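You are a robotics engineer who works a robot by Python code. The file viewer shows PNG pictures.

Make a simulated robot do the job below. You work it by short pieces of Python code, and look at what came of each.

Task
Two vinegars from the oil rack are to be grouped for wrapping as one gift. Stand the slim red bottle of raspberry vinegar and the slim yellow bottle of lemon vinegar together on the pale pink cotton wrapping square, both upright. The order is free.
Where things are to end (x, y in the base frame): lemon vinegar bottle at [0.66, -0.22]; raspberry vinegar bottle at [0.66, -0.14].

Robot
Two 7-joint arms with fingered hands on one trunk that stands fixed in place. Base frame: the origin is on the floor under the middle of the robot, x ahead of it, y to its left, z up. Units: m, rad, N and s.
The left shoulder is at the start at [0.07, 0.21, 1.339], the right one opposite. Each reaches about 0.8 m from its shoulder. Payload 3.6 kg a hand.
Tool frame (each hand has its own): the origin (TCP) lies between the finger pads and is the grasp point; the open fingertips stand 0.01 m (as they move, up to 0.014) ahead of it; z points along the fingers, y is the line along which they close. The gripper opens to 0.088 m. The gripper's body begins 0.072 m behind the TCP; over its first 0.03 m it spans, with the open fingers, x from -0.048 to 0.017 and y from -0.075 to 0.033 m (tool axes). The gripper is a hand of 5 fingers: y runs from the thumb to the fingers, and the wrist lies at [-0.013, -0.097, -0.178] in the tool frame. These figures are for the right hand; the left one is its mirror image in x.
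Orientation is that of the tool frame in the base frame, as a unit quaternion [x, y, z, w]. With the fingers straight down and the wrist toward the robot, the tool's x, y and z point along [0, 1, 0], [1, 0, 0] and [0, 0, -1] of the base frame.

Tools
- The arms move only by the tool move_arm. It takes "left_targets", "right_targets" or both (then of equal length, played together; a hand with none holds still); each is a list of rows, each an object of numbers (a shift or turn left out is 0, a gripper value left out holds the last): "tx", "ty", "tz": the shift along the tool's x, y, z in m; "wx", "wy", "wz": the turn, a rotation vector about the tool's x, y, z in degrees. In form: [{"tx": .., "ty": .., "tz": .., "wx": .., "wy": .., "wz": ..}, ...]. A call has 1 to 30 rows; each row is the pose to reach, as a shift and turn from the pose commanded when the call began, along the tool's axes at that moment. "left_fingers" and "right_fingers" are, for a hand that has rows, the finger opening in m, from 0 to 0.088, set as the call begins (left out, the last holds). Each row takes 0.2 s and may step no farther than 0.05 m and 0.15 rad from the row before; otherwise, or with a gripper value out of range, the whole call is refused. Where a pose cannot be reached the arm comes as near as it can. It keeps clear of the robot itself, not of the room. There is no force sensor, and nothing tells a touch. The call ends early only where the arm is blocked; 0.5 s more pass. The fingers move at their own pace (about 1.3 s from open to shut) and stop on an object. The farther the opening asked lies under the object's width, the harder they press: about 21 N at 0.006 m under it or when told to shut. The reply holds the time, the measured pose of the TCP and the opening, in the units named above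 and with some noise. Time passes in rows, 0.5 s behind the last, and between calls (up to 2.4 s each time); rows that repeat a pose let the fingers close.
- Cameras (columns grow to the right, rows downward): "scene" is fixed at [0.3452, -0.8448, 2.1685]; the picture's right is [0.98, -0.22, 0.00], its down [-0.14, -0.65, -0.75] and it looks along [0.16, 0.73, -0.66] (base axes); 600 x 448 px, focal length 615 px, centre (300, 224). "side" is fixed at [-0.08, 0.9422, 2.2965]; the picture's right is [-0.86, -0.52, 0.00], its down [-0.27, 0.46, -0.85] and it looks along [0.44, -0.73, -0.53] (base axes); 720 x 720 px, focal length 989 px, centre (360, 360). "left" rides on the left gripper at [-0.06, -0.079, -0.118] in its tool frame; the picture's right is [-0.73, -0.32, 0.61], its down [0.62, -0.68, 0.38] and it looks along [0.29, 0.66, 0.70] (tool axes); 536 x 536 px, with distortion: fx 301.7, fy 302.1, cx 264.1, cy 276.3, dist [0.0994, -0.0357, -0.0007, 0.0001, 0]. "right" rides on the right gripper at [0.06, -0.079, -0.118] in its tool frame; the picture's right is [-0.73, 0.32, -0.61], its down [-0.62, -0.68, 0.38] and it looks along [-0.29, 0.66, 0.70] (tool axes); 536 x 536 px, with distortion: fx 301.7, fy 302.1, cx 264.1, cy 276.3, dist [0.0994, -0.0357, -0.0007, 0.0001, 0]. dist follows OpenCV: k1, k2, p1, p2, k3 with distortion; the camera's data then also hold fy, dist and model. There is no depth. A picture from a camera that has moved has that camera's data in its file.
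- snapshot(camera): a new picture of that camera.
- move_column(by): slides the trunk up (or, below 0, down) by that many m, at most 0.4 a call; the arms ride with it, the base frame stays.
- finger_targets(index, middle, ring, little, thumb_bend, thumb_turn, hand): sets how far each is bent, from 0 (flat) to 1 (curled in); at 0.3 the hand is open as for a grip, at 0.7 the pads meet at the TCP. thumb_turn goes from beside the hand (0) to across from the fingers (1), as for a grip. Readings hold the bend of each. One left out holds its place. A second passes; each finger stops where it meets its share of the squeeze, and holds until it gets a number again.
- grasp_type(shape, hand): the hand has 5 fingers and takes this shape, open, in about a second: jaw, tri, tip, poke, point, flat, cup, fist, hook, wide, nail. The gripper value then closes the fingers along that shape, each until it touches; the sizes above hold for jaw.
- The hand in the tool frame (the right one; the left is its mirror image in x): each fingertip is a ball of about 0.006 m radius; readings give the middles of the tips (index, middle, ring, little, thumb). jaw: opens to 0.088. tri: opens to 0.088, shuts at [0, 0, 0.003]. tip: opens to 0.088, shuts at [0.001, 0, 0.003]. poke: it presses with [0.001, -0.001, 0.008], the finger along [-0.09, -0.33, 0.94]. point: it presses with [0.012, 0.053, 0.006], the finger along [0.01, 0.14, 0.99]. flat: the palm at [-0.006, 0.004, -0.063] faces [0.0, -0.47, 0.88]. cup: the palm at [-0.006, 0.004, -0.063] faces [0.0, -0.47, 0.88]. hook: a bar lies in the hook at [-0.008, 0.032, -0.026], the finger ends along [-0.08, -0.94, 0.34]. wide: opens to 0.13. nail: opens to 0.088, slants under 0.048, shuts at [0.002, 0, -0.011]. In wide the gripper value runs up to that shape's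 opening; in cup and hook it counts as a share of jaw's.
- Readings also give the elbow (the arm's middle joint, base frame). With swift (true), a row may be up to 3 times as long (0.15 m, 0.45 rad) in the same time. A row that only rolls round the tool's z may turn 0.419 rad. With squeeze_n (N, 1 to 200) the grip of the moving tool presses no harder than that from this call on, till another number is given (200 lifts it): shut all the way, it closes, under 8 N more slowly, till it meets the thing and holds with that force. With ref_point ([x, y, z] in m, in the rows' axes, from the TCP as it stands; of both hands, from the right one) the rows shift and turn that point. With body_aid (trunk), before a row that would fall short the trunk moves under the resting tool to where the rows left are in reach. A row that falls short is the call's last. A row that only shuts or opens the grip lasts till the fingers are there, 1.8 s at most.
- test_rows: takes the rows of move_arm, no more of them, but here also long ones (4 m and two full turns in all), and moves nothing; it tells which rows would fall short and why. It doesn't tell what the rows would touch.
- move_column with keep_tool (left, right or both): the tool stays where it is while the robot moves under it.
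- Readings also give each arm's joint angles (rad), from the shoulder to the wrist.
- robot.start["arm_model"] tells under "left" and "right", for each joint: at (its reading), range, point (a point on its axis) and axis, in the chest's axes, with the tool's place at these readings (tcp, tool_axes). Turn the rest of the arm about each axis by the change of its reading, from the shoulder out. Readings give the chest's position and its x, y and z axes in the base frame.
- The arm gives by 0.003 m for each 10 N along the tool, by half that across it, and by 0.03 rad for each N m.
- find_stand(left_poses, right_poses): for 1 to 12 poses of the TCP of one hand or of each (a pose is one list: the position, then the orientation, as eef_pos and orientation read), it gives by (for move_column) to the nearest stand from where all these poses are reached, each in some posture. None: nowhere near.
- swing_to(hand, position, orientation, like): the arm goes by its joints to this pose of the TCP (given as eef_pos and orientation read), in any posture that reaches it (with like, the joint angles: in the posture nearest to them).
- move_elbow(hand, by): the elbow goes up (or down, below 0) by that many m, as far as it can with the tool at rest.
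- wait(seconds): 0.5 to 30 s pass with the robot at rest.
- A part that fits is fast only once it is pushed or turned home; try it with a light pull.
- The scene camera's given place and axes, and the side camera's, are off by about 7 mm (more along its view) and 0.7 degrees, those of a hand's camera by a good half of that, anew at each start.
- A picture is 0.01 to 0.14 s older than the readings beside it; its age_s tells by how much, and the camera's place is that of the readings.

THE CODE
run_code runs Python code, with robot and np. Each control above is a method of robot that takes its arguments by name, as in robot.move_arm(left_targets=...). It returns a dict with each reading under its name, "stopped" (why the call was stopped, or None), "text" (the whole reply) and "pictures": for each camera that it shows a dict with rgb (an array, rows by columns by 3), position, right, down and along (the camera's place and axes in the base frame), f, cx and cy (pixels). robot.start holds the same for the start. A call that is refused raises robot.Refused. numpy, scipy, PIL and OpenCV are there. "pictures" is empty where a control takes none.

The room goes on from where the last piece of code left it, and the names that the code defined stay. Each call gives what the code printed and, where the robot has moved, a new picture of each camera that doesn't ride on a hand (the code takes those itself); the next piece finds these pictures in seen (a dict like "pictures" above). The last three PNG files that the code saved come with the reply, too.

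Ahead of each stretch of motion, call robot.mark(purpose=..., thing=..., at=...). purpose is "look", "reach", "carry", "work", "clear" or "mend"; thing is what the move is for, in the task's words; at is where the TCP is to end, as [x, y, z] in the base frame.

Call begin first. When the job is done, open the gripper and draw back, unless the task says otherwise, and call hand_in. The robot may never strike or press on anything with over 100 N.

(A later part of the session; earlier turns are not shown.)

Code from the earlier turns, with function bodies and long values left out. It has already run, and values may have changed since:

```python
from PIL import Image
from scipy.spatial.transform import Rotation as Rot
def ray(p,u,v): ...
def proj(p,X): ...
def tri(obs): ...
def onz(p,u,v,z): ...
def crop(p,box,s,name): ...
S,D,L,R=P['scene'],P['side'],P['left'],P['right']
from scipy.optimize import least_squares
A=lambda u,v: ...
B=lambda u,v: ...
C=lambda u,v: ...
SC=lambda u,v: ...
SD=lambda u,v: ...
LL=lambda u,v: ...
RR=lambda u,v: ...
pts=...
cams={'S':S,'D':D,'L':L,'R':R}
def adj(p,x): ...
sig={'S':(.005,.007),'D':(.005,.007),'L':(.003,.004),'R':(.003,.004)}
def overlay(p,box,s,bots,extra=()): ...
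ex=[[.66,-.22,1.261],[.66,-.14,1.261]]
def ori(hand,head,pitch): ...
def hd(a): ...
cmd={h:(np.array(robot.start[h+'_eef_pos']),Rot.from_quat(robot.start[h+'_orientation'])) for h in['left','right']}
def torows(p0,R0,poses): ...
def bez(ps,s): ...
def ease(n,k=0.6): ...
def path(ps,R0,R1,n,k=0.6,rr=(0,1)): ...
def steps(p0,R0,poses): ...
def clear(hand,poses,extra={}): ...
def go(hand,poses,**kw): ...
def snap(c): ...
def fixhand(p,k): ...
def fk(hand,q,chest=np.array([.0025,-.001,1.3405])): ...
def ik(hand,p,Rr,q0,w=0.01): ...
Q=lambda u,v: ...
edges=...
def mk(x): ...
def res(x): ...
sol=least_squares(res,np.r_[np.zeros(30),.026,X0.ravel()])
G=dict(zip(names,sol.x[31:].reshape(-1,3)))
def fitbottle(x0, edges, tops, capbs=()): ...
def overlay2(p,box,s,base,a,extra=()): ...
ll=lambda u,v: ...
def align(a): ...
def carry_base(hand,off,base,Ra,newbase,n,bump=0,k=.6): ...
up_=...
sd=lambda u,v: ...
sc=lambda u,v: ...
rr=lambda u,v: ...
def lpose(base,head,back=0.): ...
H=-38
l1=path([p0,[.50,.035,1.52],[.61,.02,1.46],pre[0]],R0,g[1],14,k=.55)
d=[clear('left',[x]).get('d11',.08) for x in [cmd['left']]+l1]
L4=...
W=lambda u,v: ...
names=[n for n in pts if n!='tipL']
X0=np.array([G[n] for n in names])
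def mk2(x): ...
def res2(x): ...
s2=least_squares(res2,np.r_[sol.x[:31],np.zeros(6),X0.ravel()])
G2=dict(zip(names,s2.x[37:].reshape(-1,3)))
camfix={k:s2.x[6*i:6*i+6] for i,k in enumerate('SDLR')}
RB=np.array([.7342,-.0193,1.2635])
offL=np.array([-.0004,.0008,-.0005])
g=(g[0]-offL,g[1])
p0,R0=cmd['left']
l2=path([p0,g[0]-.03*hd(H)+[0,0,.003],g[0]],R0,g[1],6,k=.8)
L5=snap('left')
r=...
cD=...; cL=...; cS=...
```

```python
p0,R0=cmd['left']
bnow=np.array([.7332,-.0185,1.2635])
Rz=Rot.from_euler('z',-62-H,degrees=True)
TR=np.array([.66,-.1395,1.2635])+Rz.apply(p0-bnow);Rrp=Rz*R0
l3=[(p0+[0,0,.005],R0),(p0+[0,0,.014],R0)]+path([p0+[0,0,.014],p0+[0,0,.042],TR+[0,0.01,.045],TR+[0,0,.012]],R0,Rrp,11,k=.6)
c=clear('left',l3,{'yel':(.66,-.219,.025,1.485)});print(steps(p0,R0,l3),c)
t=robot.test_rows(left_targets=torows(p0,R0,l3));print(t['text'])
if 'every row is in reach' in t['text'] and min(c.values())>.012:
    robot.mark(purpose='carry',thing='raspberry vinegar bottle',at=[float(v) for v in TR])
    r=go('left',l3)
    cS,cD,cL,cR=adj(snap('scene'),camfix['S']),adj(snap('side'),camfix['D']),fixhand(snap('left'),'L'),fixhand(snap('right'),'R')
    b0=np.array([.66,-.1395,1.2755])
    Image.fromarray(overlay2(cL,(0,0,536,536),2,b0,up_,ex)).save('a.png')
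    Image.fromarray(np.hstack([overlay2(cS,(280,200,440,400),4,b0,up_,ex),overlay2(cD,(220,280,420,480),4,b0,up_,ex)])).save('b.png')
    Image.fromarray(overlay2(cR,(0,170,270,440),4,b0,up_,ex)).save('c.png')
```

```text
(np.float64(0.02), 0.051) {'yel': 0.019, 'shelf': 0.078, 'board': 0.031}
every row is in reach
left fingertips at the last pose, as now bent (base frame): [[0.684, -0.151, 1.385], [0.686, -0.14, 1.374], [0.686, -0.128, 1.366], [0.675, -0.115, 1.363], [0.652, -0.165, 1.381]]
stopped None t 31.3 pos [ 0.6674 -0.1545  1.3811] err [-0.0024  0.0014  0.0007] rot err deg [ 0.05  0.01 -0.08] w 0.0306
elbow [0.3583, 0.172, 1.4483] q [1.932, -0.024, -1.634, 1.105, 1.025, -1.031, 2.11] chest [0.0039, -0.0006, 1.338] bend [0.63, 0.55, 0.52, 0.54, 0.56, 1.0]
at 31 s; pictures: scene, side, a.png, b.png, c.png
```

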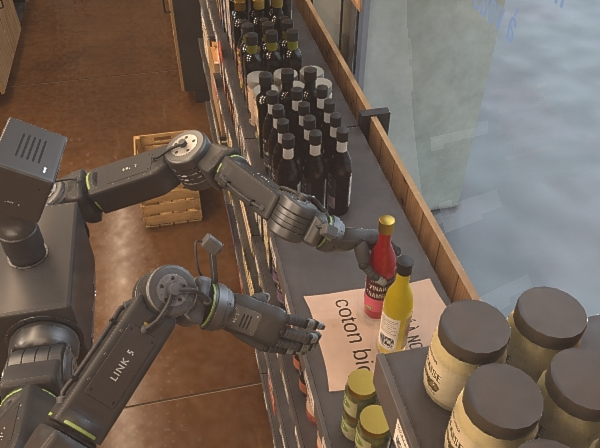

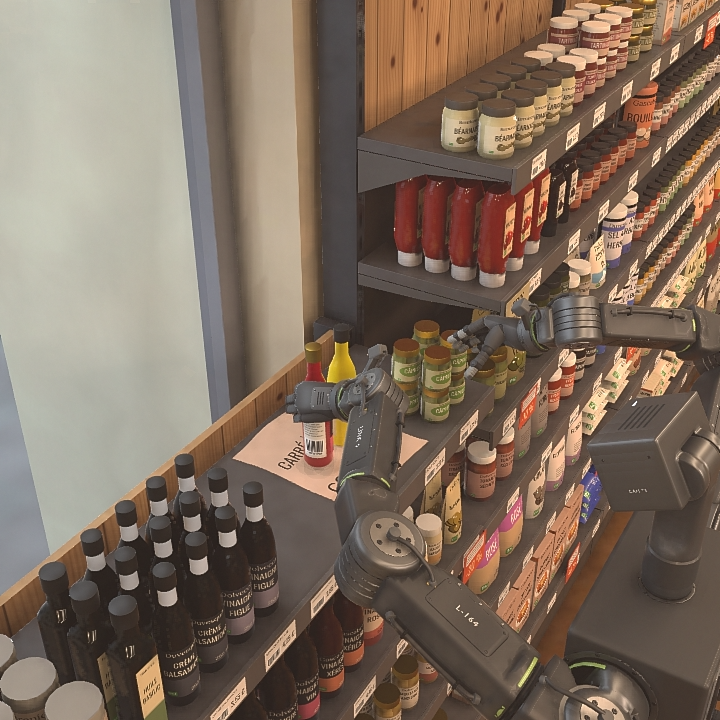

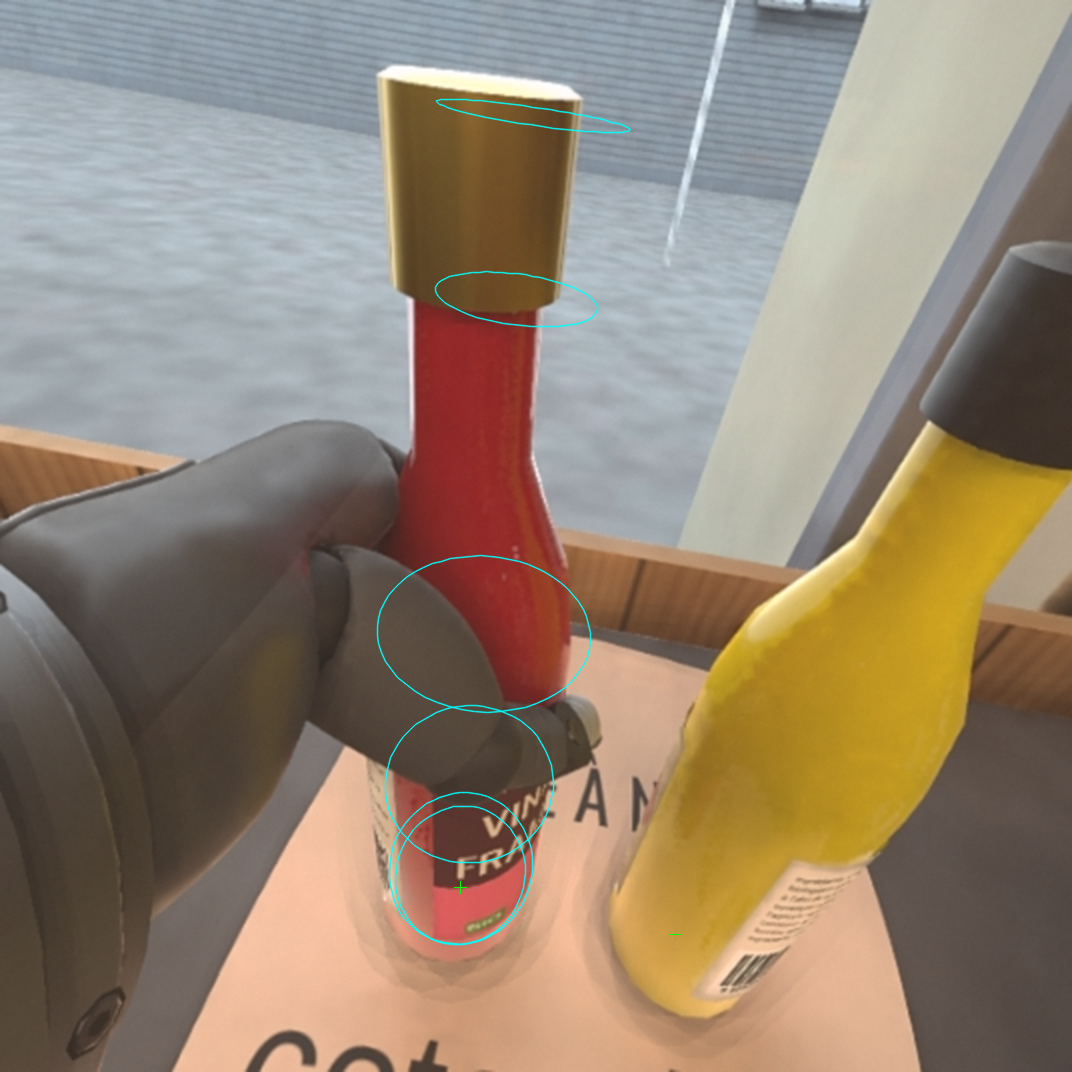

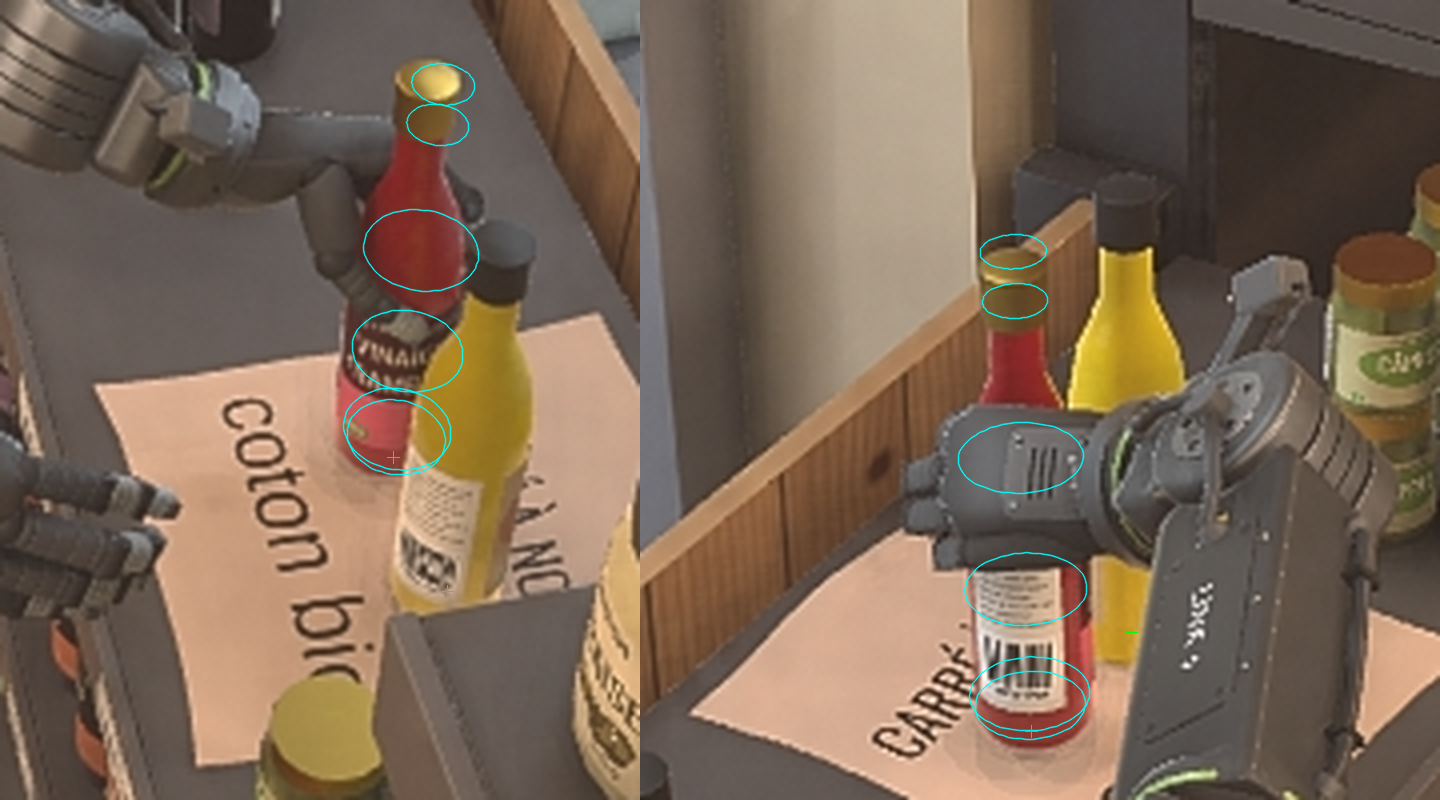

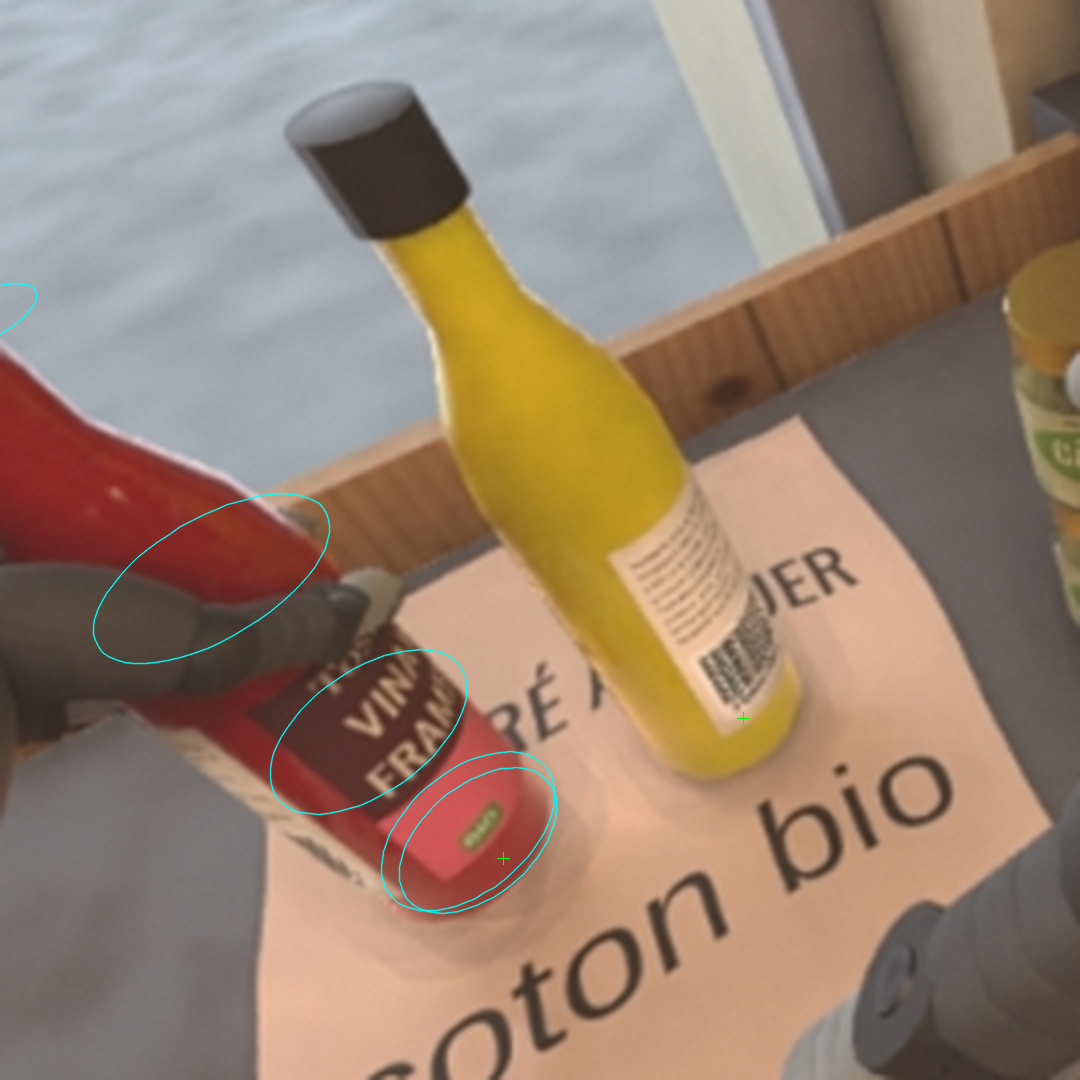

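```python
sd=lambda u,v:(cD,220+(u-640)/4,280+v/4)
sc=lambda u,v:(cS,280+u/4,200+v/4)
ll=lambda u,v:(cL,u/2,v/2)
rr=lambda u,v:(cR,u/4,170+v/4)
E=[(*ll(378,100),.013),(*ll(391,270),.013),(*ll(581,120),.013),(*ll(561,280),.013),(*ll(570,660),.025),(*ll(553,800),.025),(*ll(369,770),.025),(*ll(385,890),.025),
(*sd(972,580),.025),(*sd(976,700),.025),(*sd(1092,580),.025),(*sd(1093,690),.025),(*sd(981,290),.013),(*sd(1047,290),.013),(*sc(344,320),.025),(*sc(336,420),.025),
(*rr(130,715),.025),(*rr(370,895),.025),(*rr(410,640),.025),(*rr(520,755),.025)]
T=[(*sc(430,78),.2215,.0015),(*sd(1013,266),.2215,.0015),(*ll(480,84),.2235,.002)]
bb,ax=fitbottle([.66,-.14,1.275,0,0],E,T)
offL=np.array([-.0018,.001,.0007])
p0,R0=cmd['left']
m=carry_base('left',offL,bb,align(ax),[.66,-.1395,bb[2]-.0125],6,k=.8)
c=clear('left',m,{'yel':(.66,-.219,.025,1.485)});print(c,m[-1][0]-p0)
if np.degrees(np.arccos(ax[2]))<4 and min(c.values())>.01:
    robot.mark(purpose='carry',thing='raspberry vinegar bottle',at=[float(v) for v in m[-1][0]])
    r=go('left',m)
    cS,cD,cL,cR=adj(snap('scene'),camfix['S']),adj(snap('side'),camfix['D']),fixhand(snap('left'),'L'),fixhand(snap('right'),'R')
    b0=np.array([.66,-.1395,1.2635])
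    Image.fromarray(overlay2(cL,(0,0,536,536),2,b0,up_,ex)).save('a.png')
    Image.fromarray(np.hstack([overlay2(cS,(280,200,440,400),4,b0,up_,ex),overlay2(cD,(220,280,420,480),4,b0,up_,ex)])).save('b.png')
    Image.fromarray(overlay2(cR,(0,170,270,440),4,b0,up_,ex)).save('c.png')
```

```text
base [ 0.656  -0.139   1.2745] axis [-0.001  0.026  1.   ] tilt 1.5 cost 7.9
{'yel': 0.014, 'shelf': 0.073} [ 0.00408416 -0.00327838 -0.01296185]
stopped None t 32.8 pos [ 0.6691 -0.1579  1.3701] err [-0.0048  0.0012  0.0027] rot err deg [ 0.07 -0.11 -0.21] w 0.0304
elbow [0.3582, 0.1675, 1.44] q [1.915, -0.044, -1.644, 1.08, 1.014, -1.028, 2.093] chest [0.0038, -0.003, 1.3392] bend [0.63, 0.55, 0.52, 0.54, 0.55, 1.0]
at 33 s; pictures: scene, side, a.png, b.png, c.png
```

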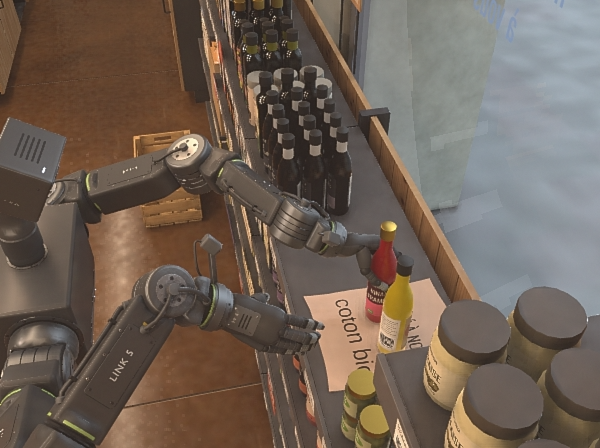

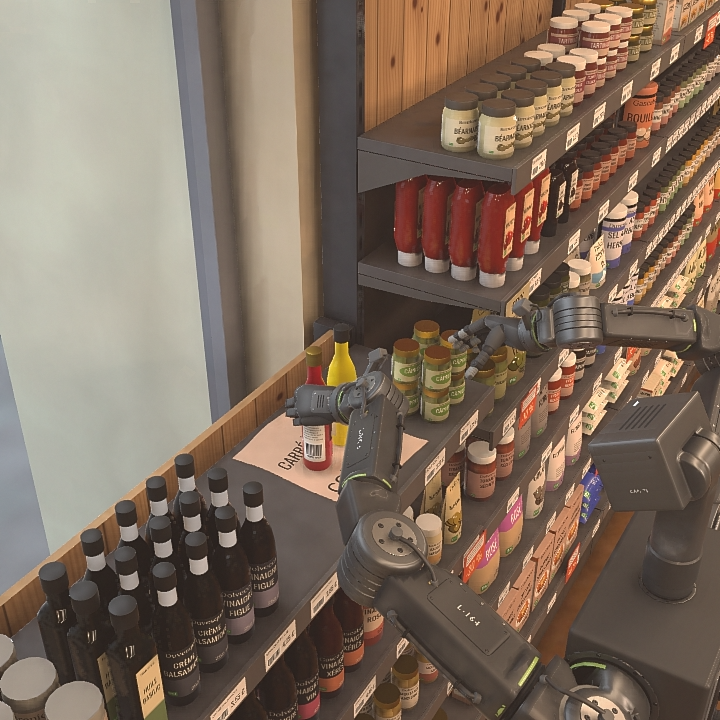

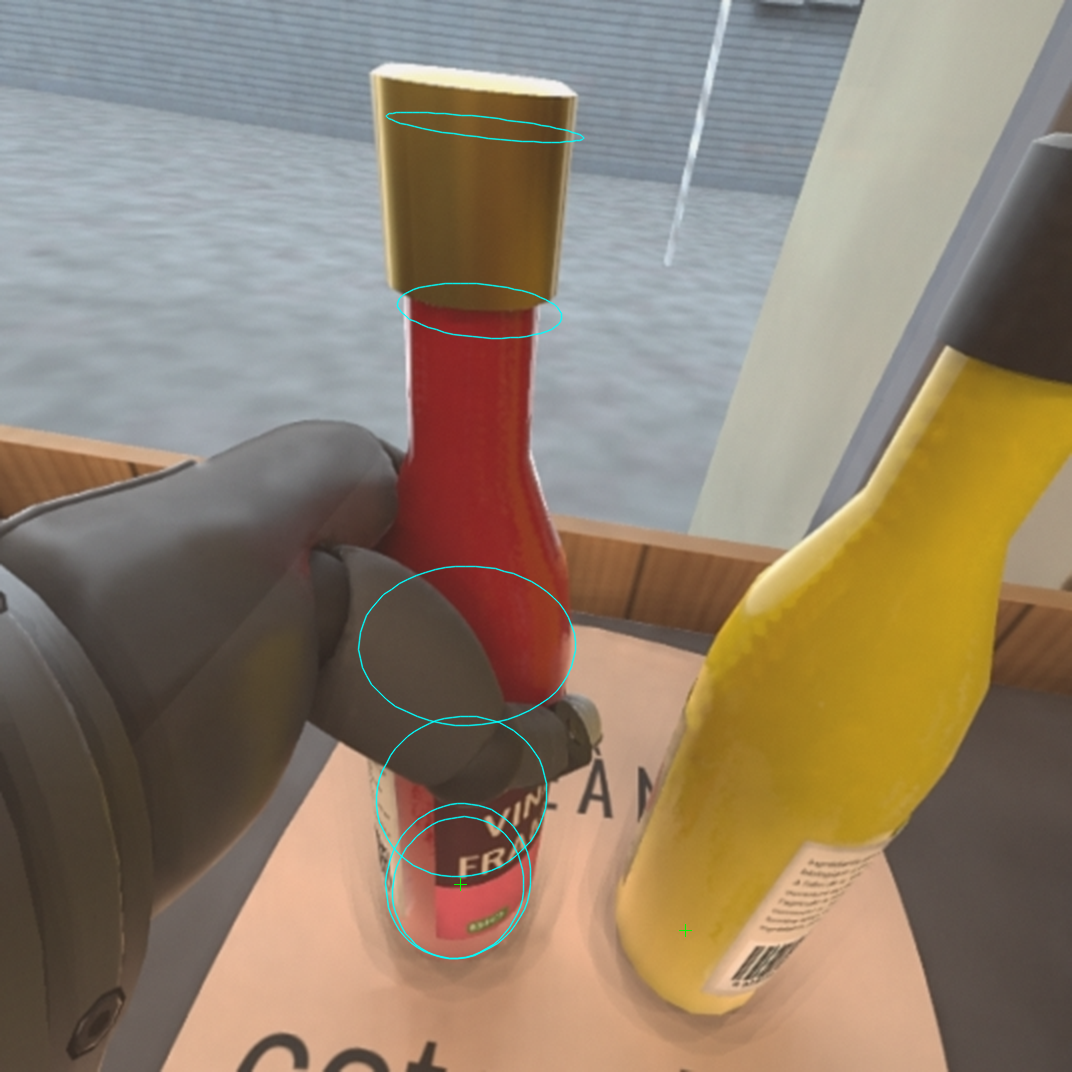

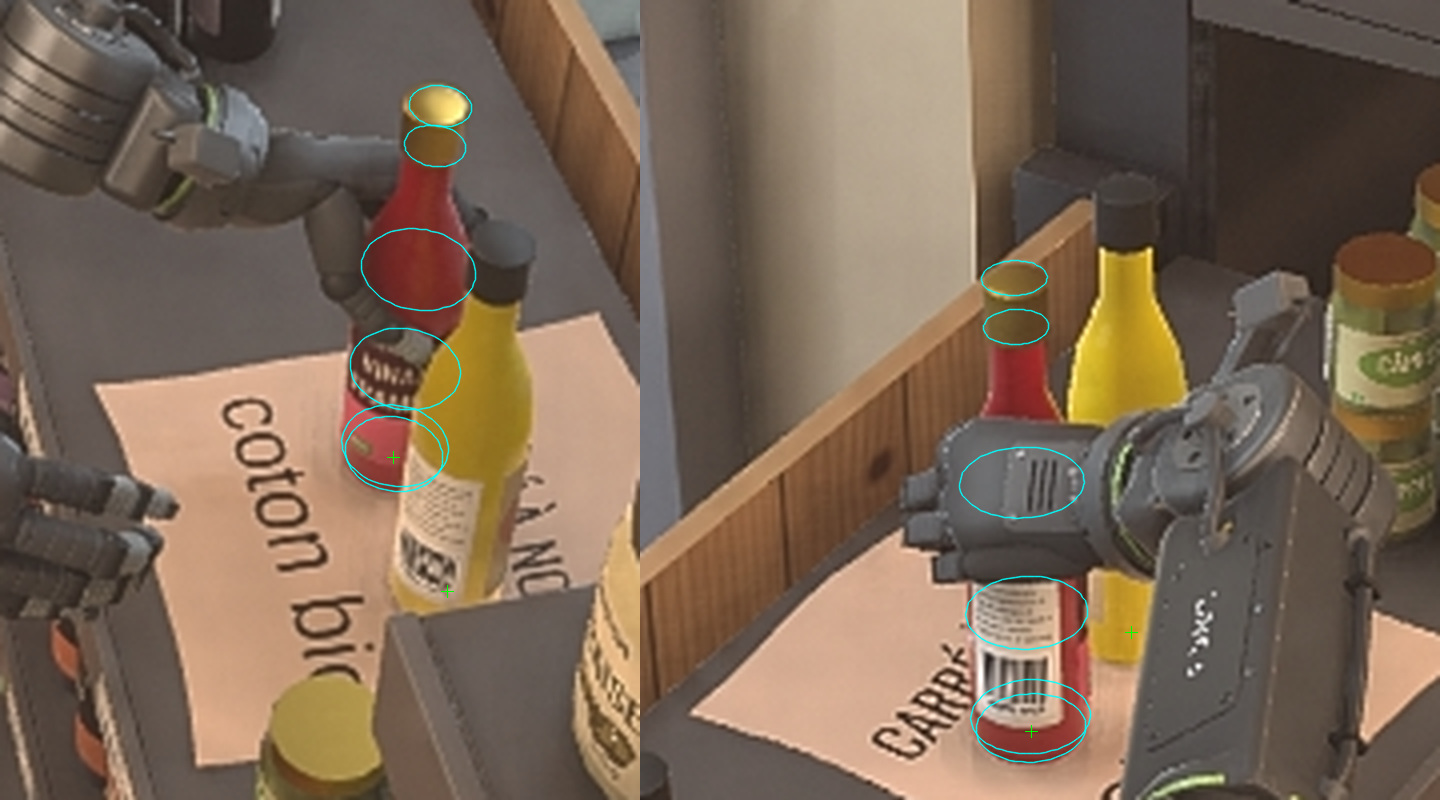

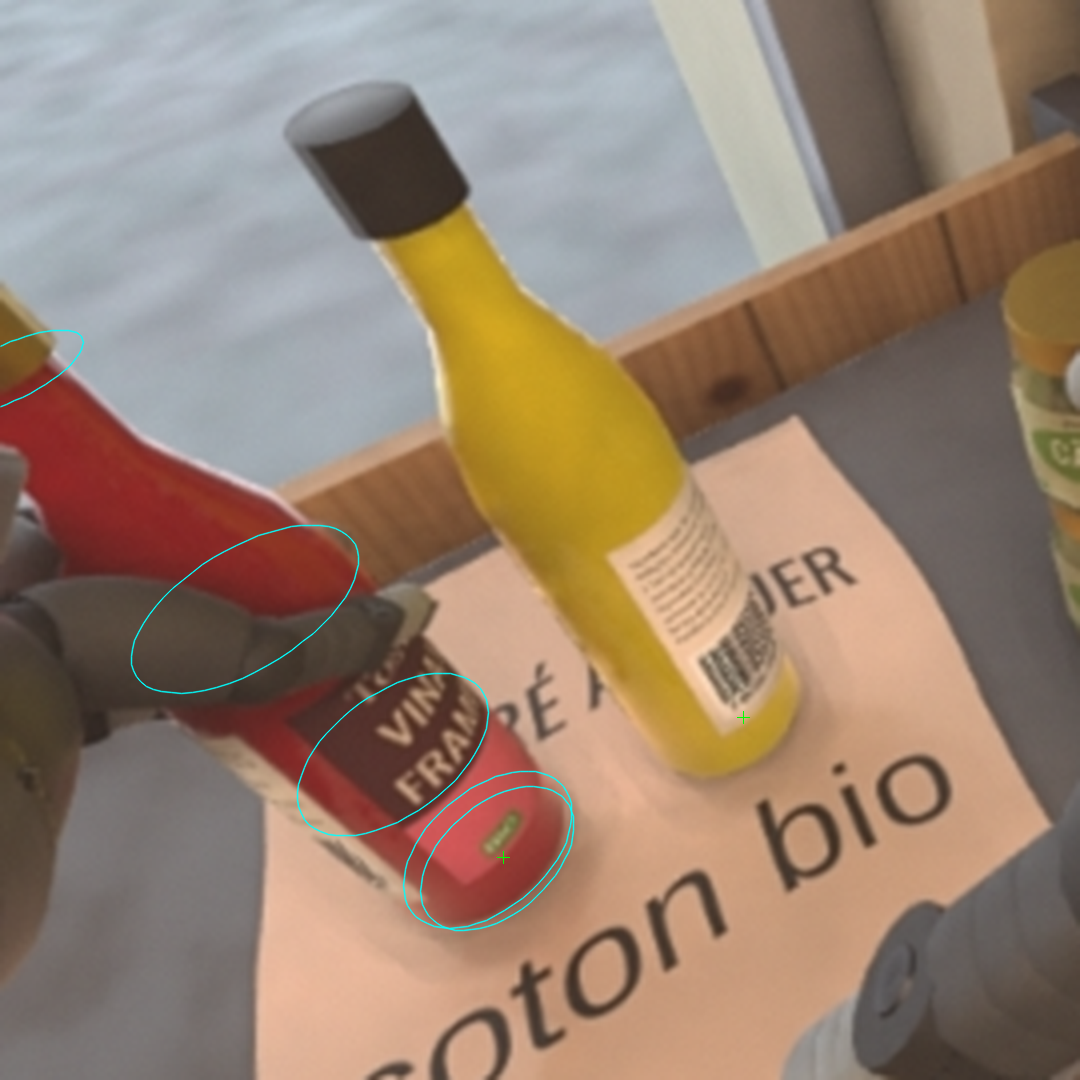

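```python
p0,R0=cmd['left']
l4=path([p0,p0-.07*hd(-62)+[0,0,.03],[.60,-.06,1.43],[.52,-.01,1.455]],R0,R0,9,k=.7)
print(steps(p0,R0,l4),[clear('left',[x],{'yel':(.66,-.219,.025,1.485),'red':(.659,-.139,.025,1.485)}) for x in l4])
t=robot.test_rows(left_targets=torows(p0,R0,l4));print(t['text'])
robot.mark(purpose='clear',thing='raspberry vinegar bottle',at=[float(v) for v in l4[-1][0]])
r=go('left',[cmd['left']],left_fingers=0.08)
cL=fixhand(snap('left'),'L');cR=fixhand(snap('right'),'R')
Image.fromarray(overlay2(cL,(0,0,536,536),2,b0,up_,ex)).save('a.png')
Image.fromarray(overlay2(cR,(0,170,270,440),4,b0,up_,ex)).save('c.png')
```

```text
(np.float64(0.036), 0.0) [{'yel': 0.025, 'red': 0.001, 'shelf': 0.078}, {'yel': 0.045, 'red': 0.015}, {'yel': 0.072, 'red': 0.022}, {'red': 0.037}, {'red': 0.06}, {}, {}, {'d11': 0.077}, {'d11': 0.073}]
every row is in reach
left fingertips at the last pose, as now bent (base frame): [[0.534, -0.006, 1.459], [0.536, 0.005, 1.449], [0.535, 0.018, 1.441], [0.527, 0.031, 1.439], [0.502, -0.018, 1.453]]
stopped None t 34.4 pos [ 0.6703 -0.1581  1.3687] err [-0.0036  0.001   0.0013] rot err deg [ 0.17 -0.04 -0.32] w 0.0813
elbow [0.3555, 0.1694, 1.4404] q [1.913, -0.047, -1.644, 1.073, 1.016, -1.028, 2.089] chest [0.0039, -0.0025, 1.3391] bend [0.33, 0.34, 0.33, 0.35, 0.32, 0.98]
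at 34 s; pictures: scene, side, a.png, c.png
```

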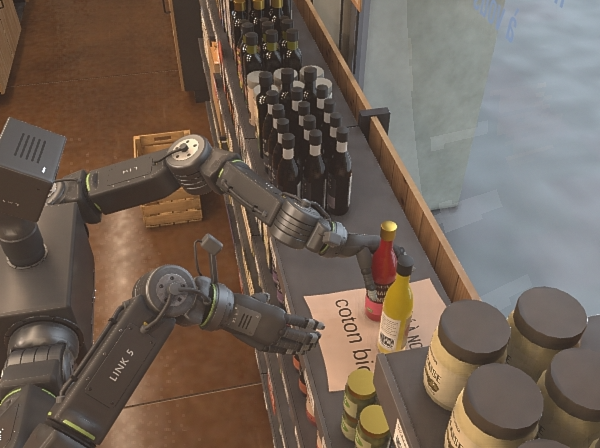

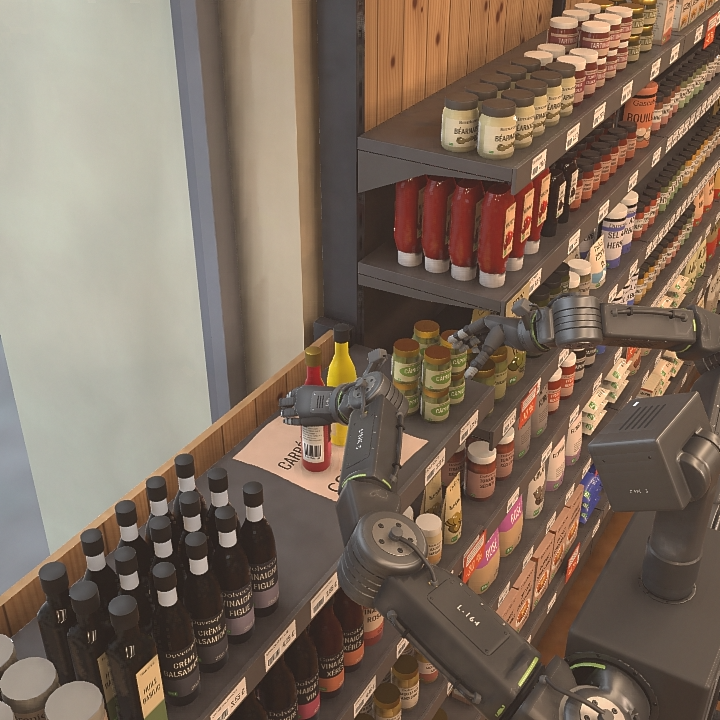

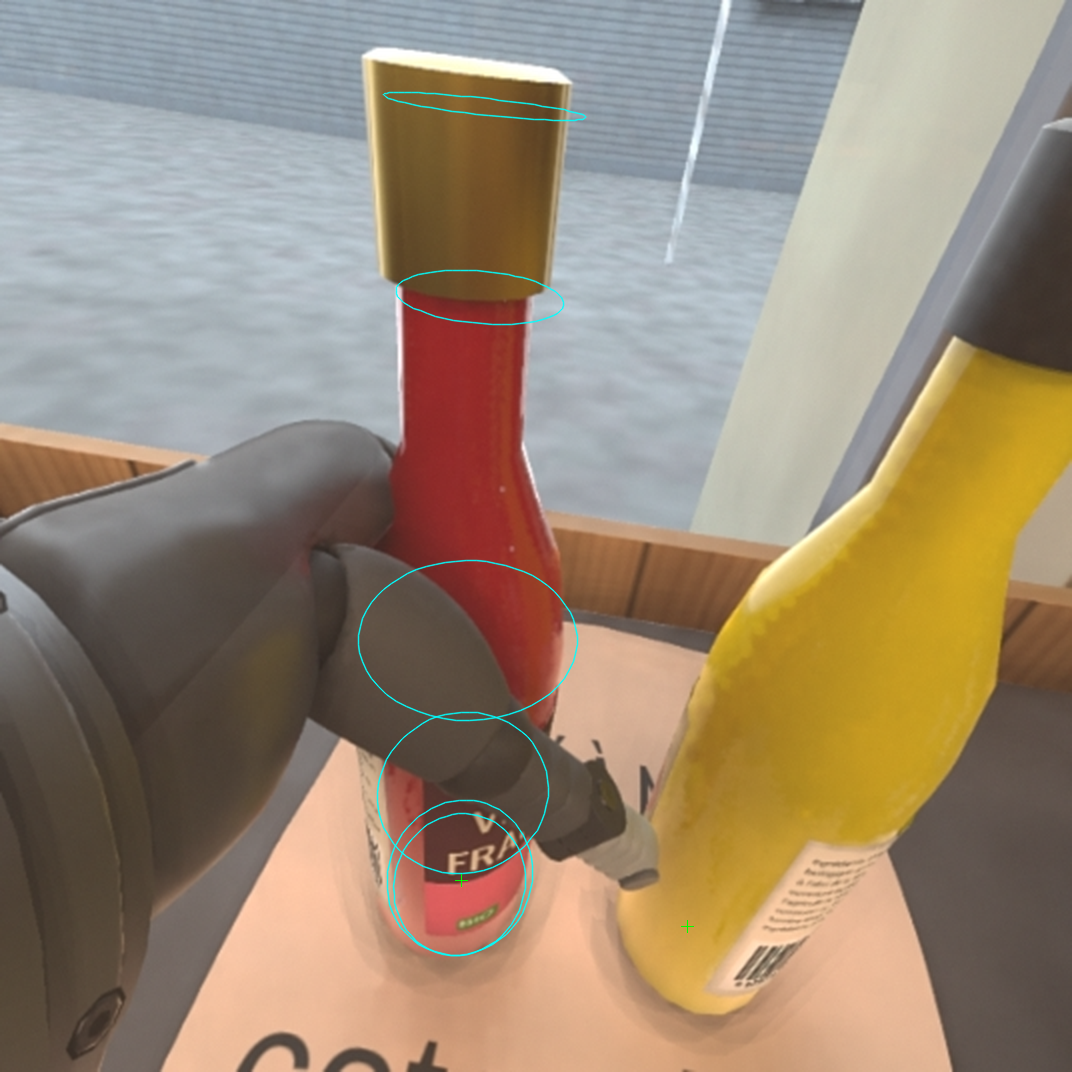

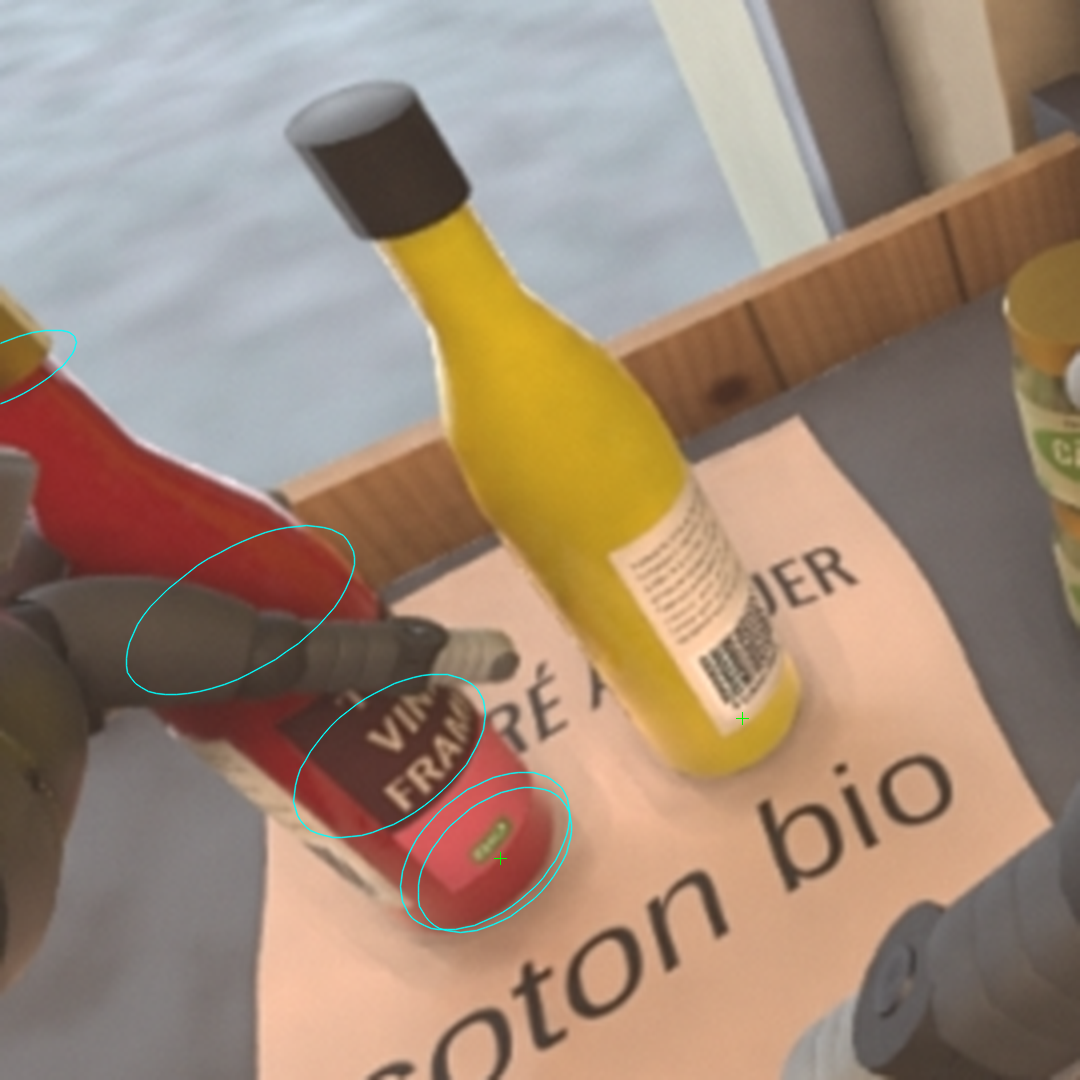

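```python
r=go('left',l4)
Sf,Df=snap('scene'),snap('side')
cS,cD,cL,cR=adj(Sf,camfix['S']),adj(Df,camfix['D']),fixhand(snap('left'),'L'),fixhand(snap('right'),'R')
fb=[(.66,-.22,1.2635),(.66,-.14,1.2635)]
Image.fromarray(overlay(cL,(0,0,536,536),2,fb,ex)).save('a.png')
Image.fromarray(np.hstack([overlay(cS,(280,200,440,400),4,fb,ex),overlay(cD,(220,300,420,500),4,fb,ex)])).save('b.png')
Image.fromarray(np.hstack([S['rgb'],Sf['rgb']])).save('c.png')
```

```text
stopped None t 37.6 pos [ 0.5175 -0.0086  1.4552] err [-0.0025  0.0014  0.0002] rot err deg [ 0.17 -0.04 -0.32] w 0.0812
elbow [0.2735, 0.3446, 1.5264] q [2.335, 0.545, -1.696, 1.93, 1.279, -1.192, 2.279] chest [0.0035, -0.001, 1.3385] bend [0.33, 0.34, 0.33, 0.34, 0.33, 0.98]
at 38 s; pictures: scene, side, a.png, b.png, c.png
```

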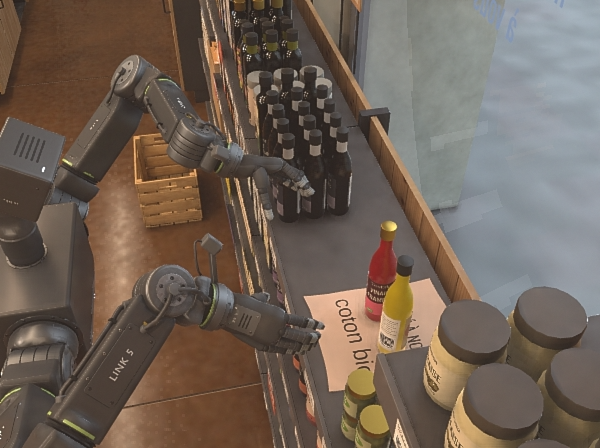

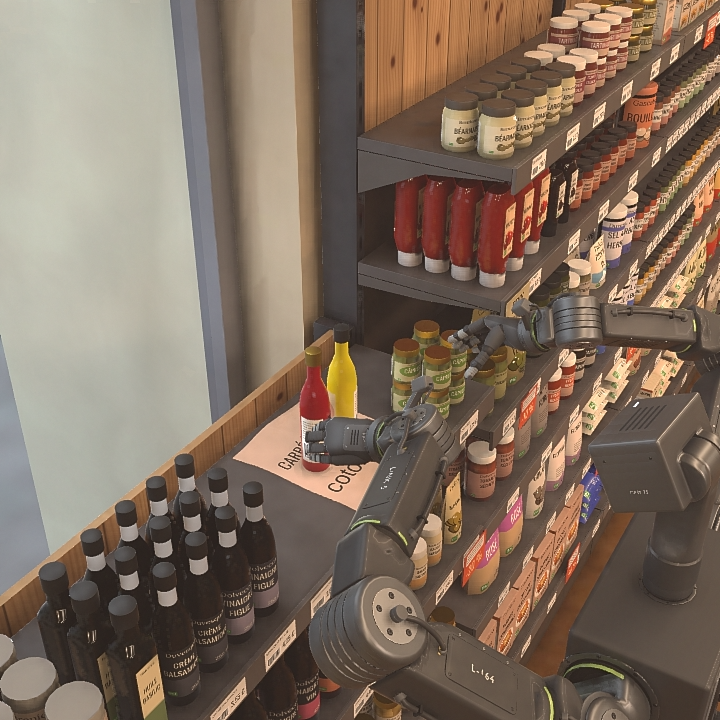

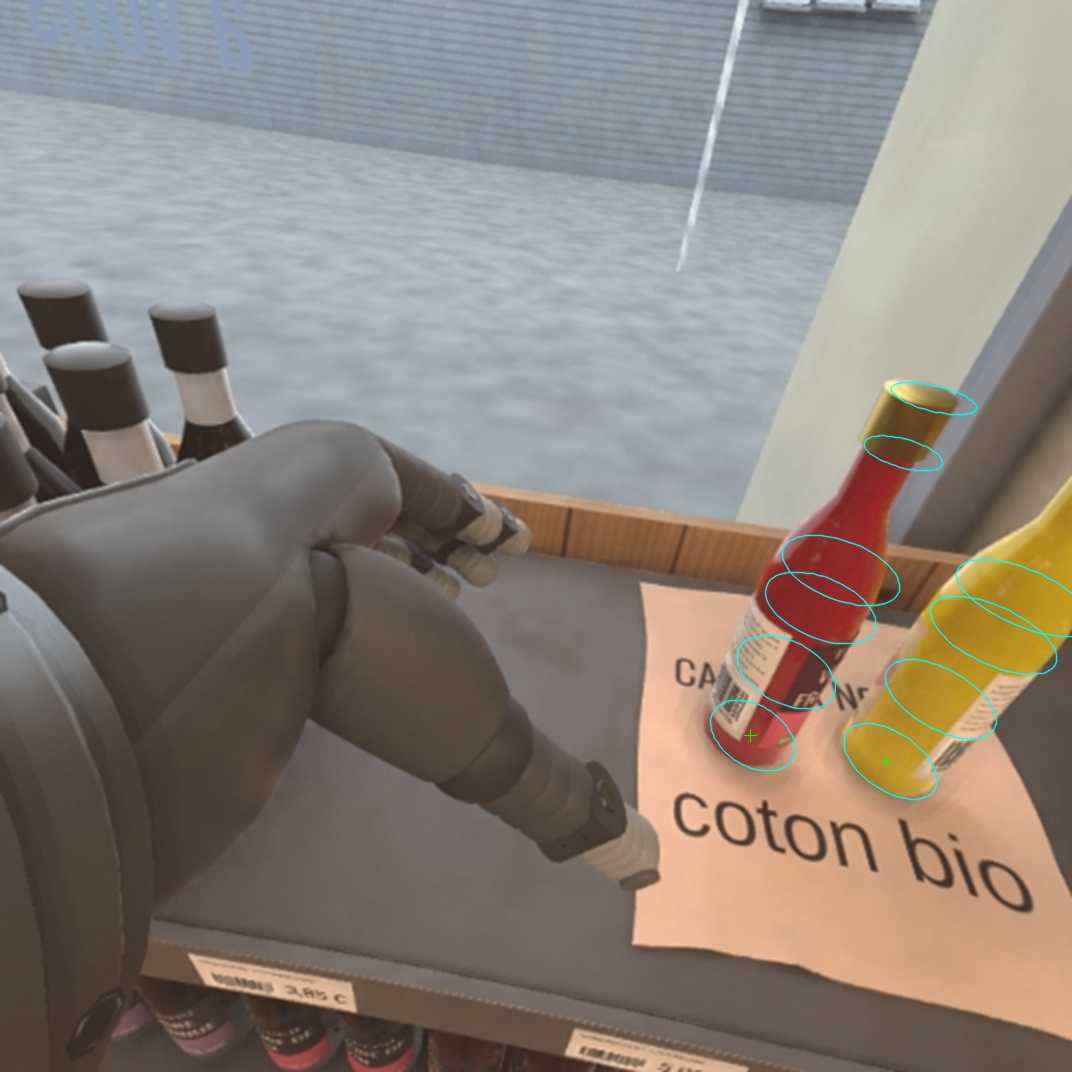

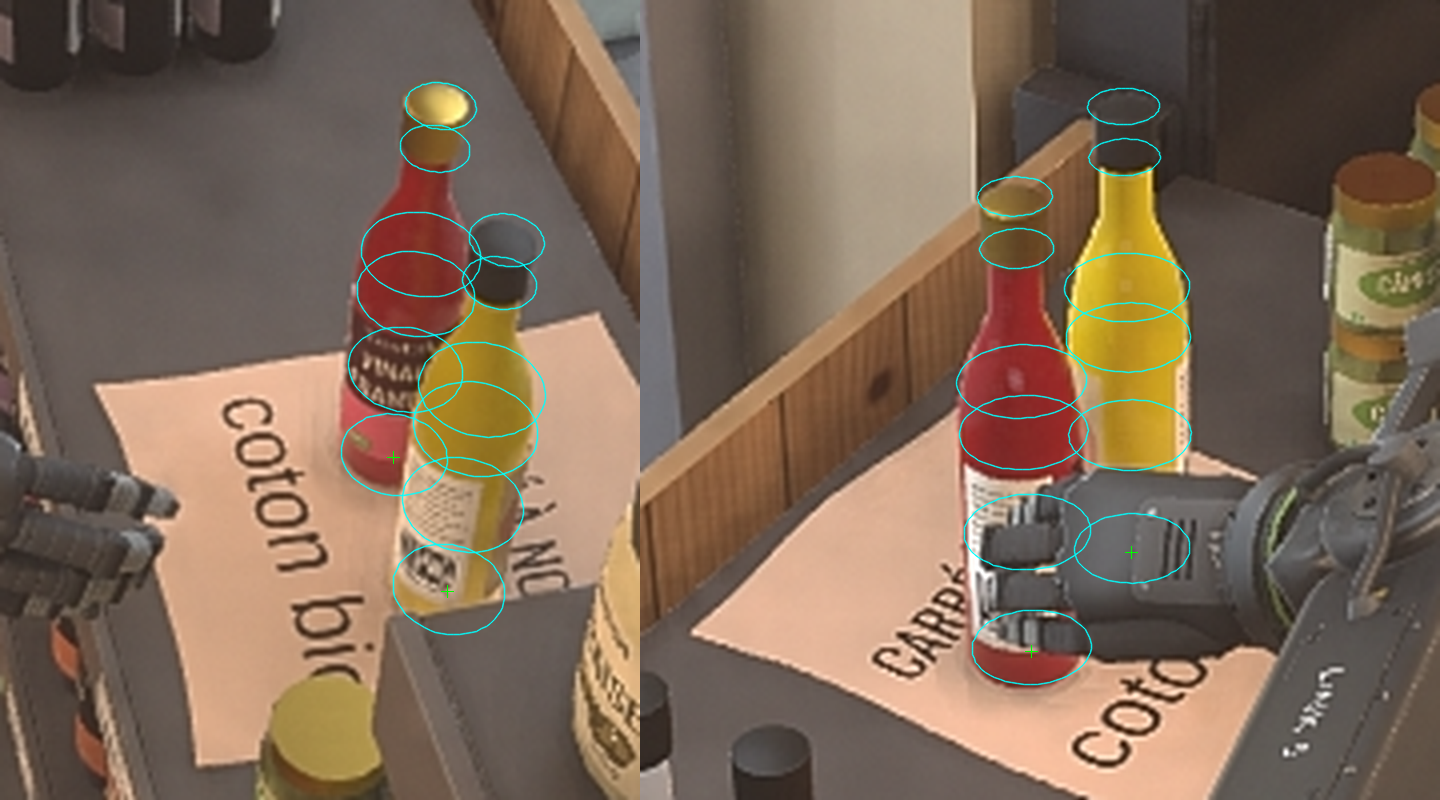

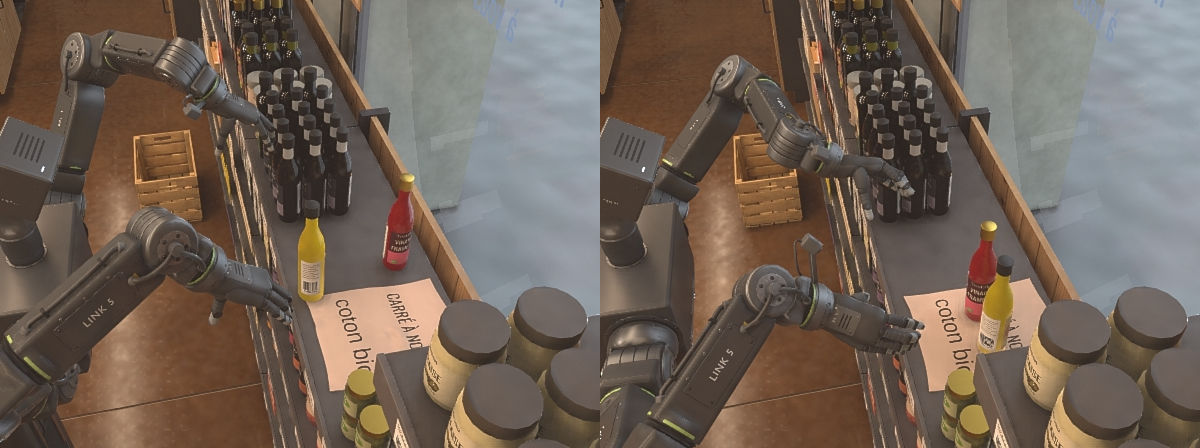

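Request:
hand_in()

```text
Handed in.
```

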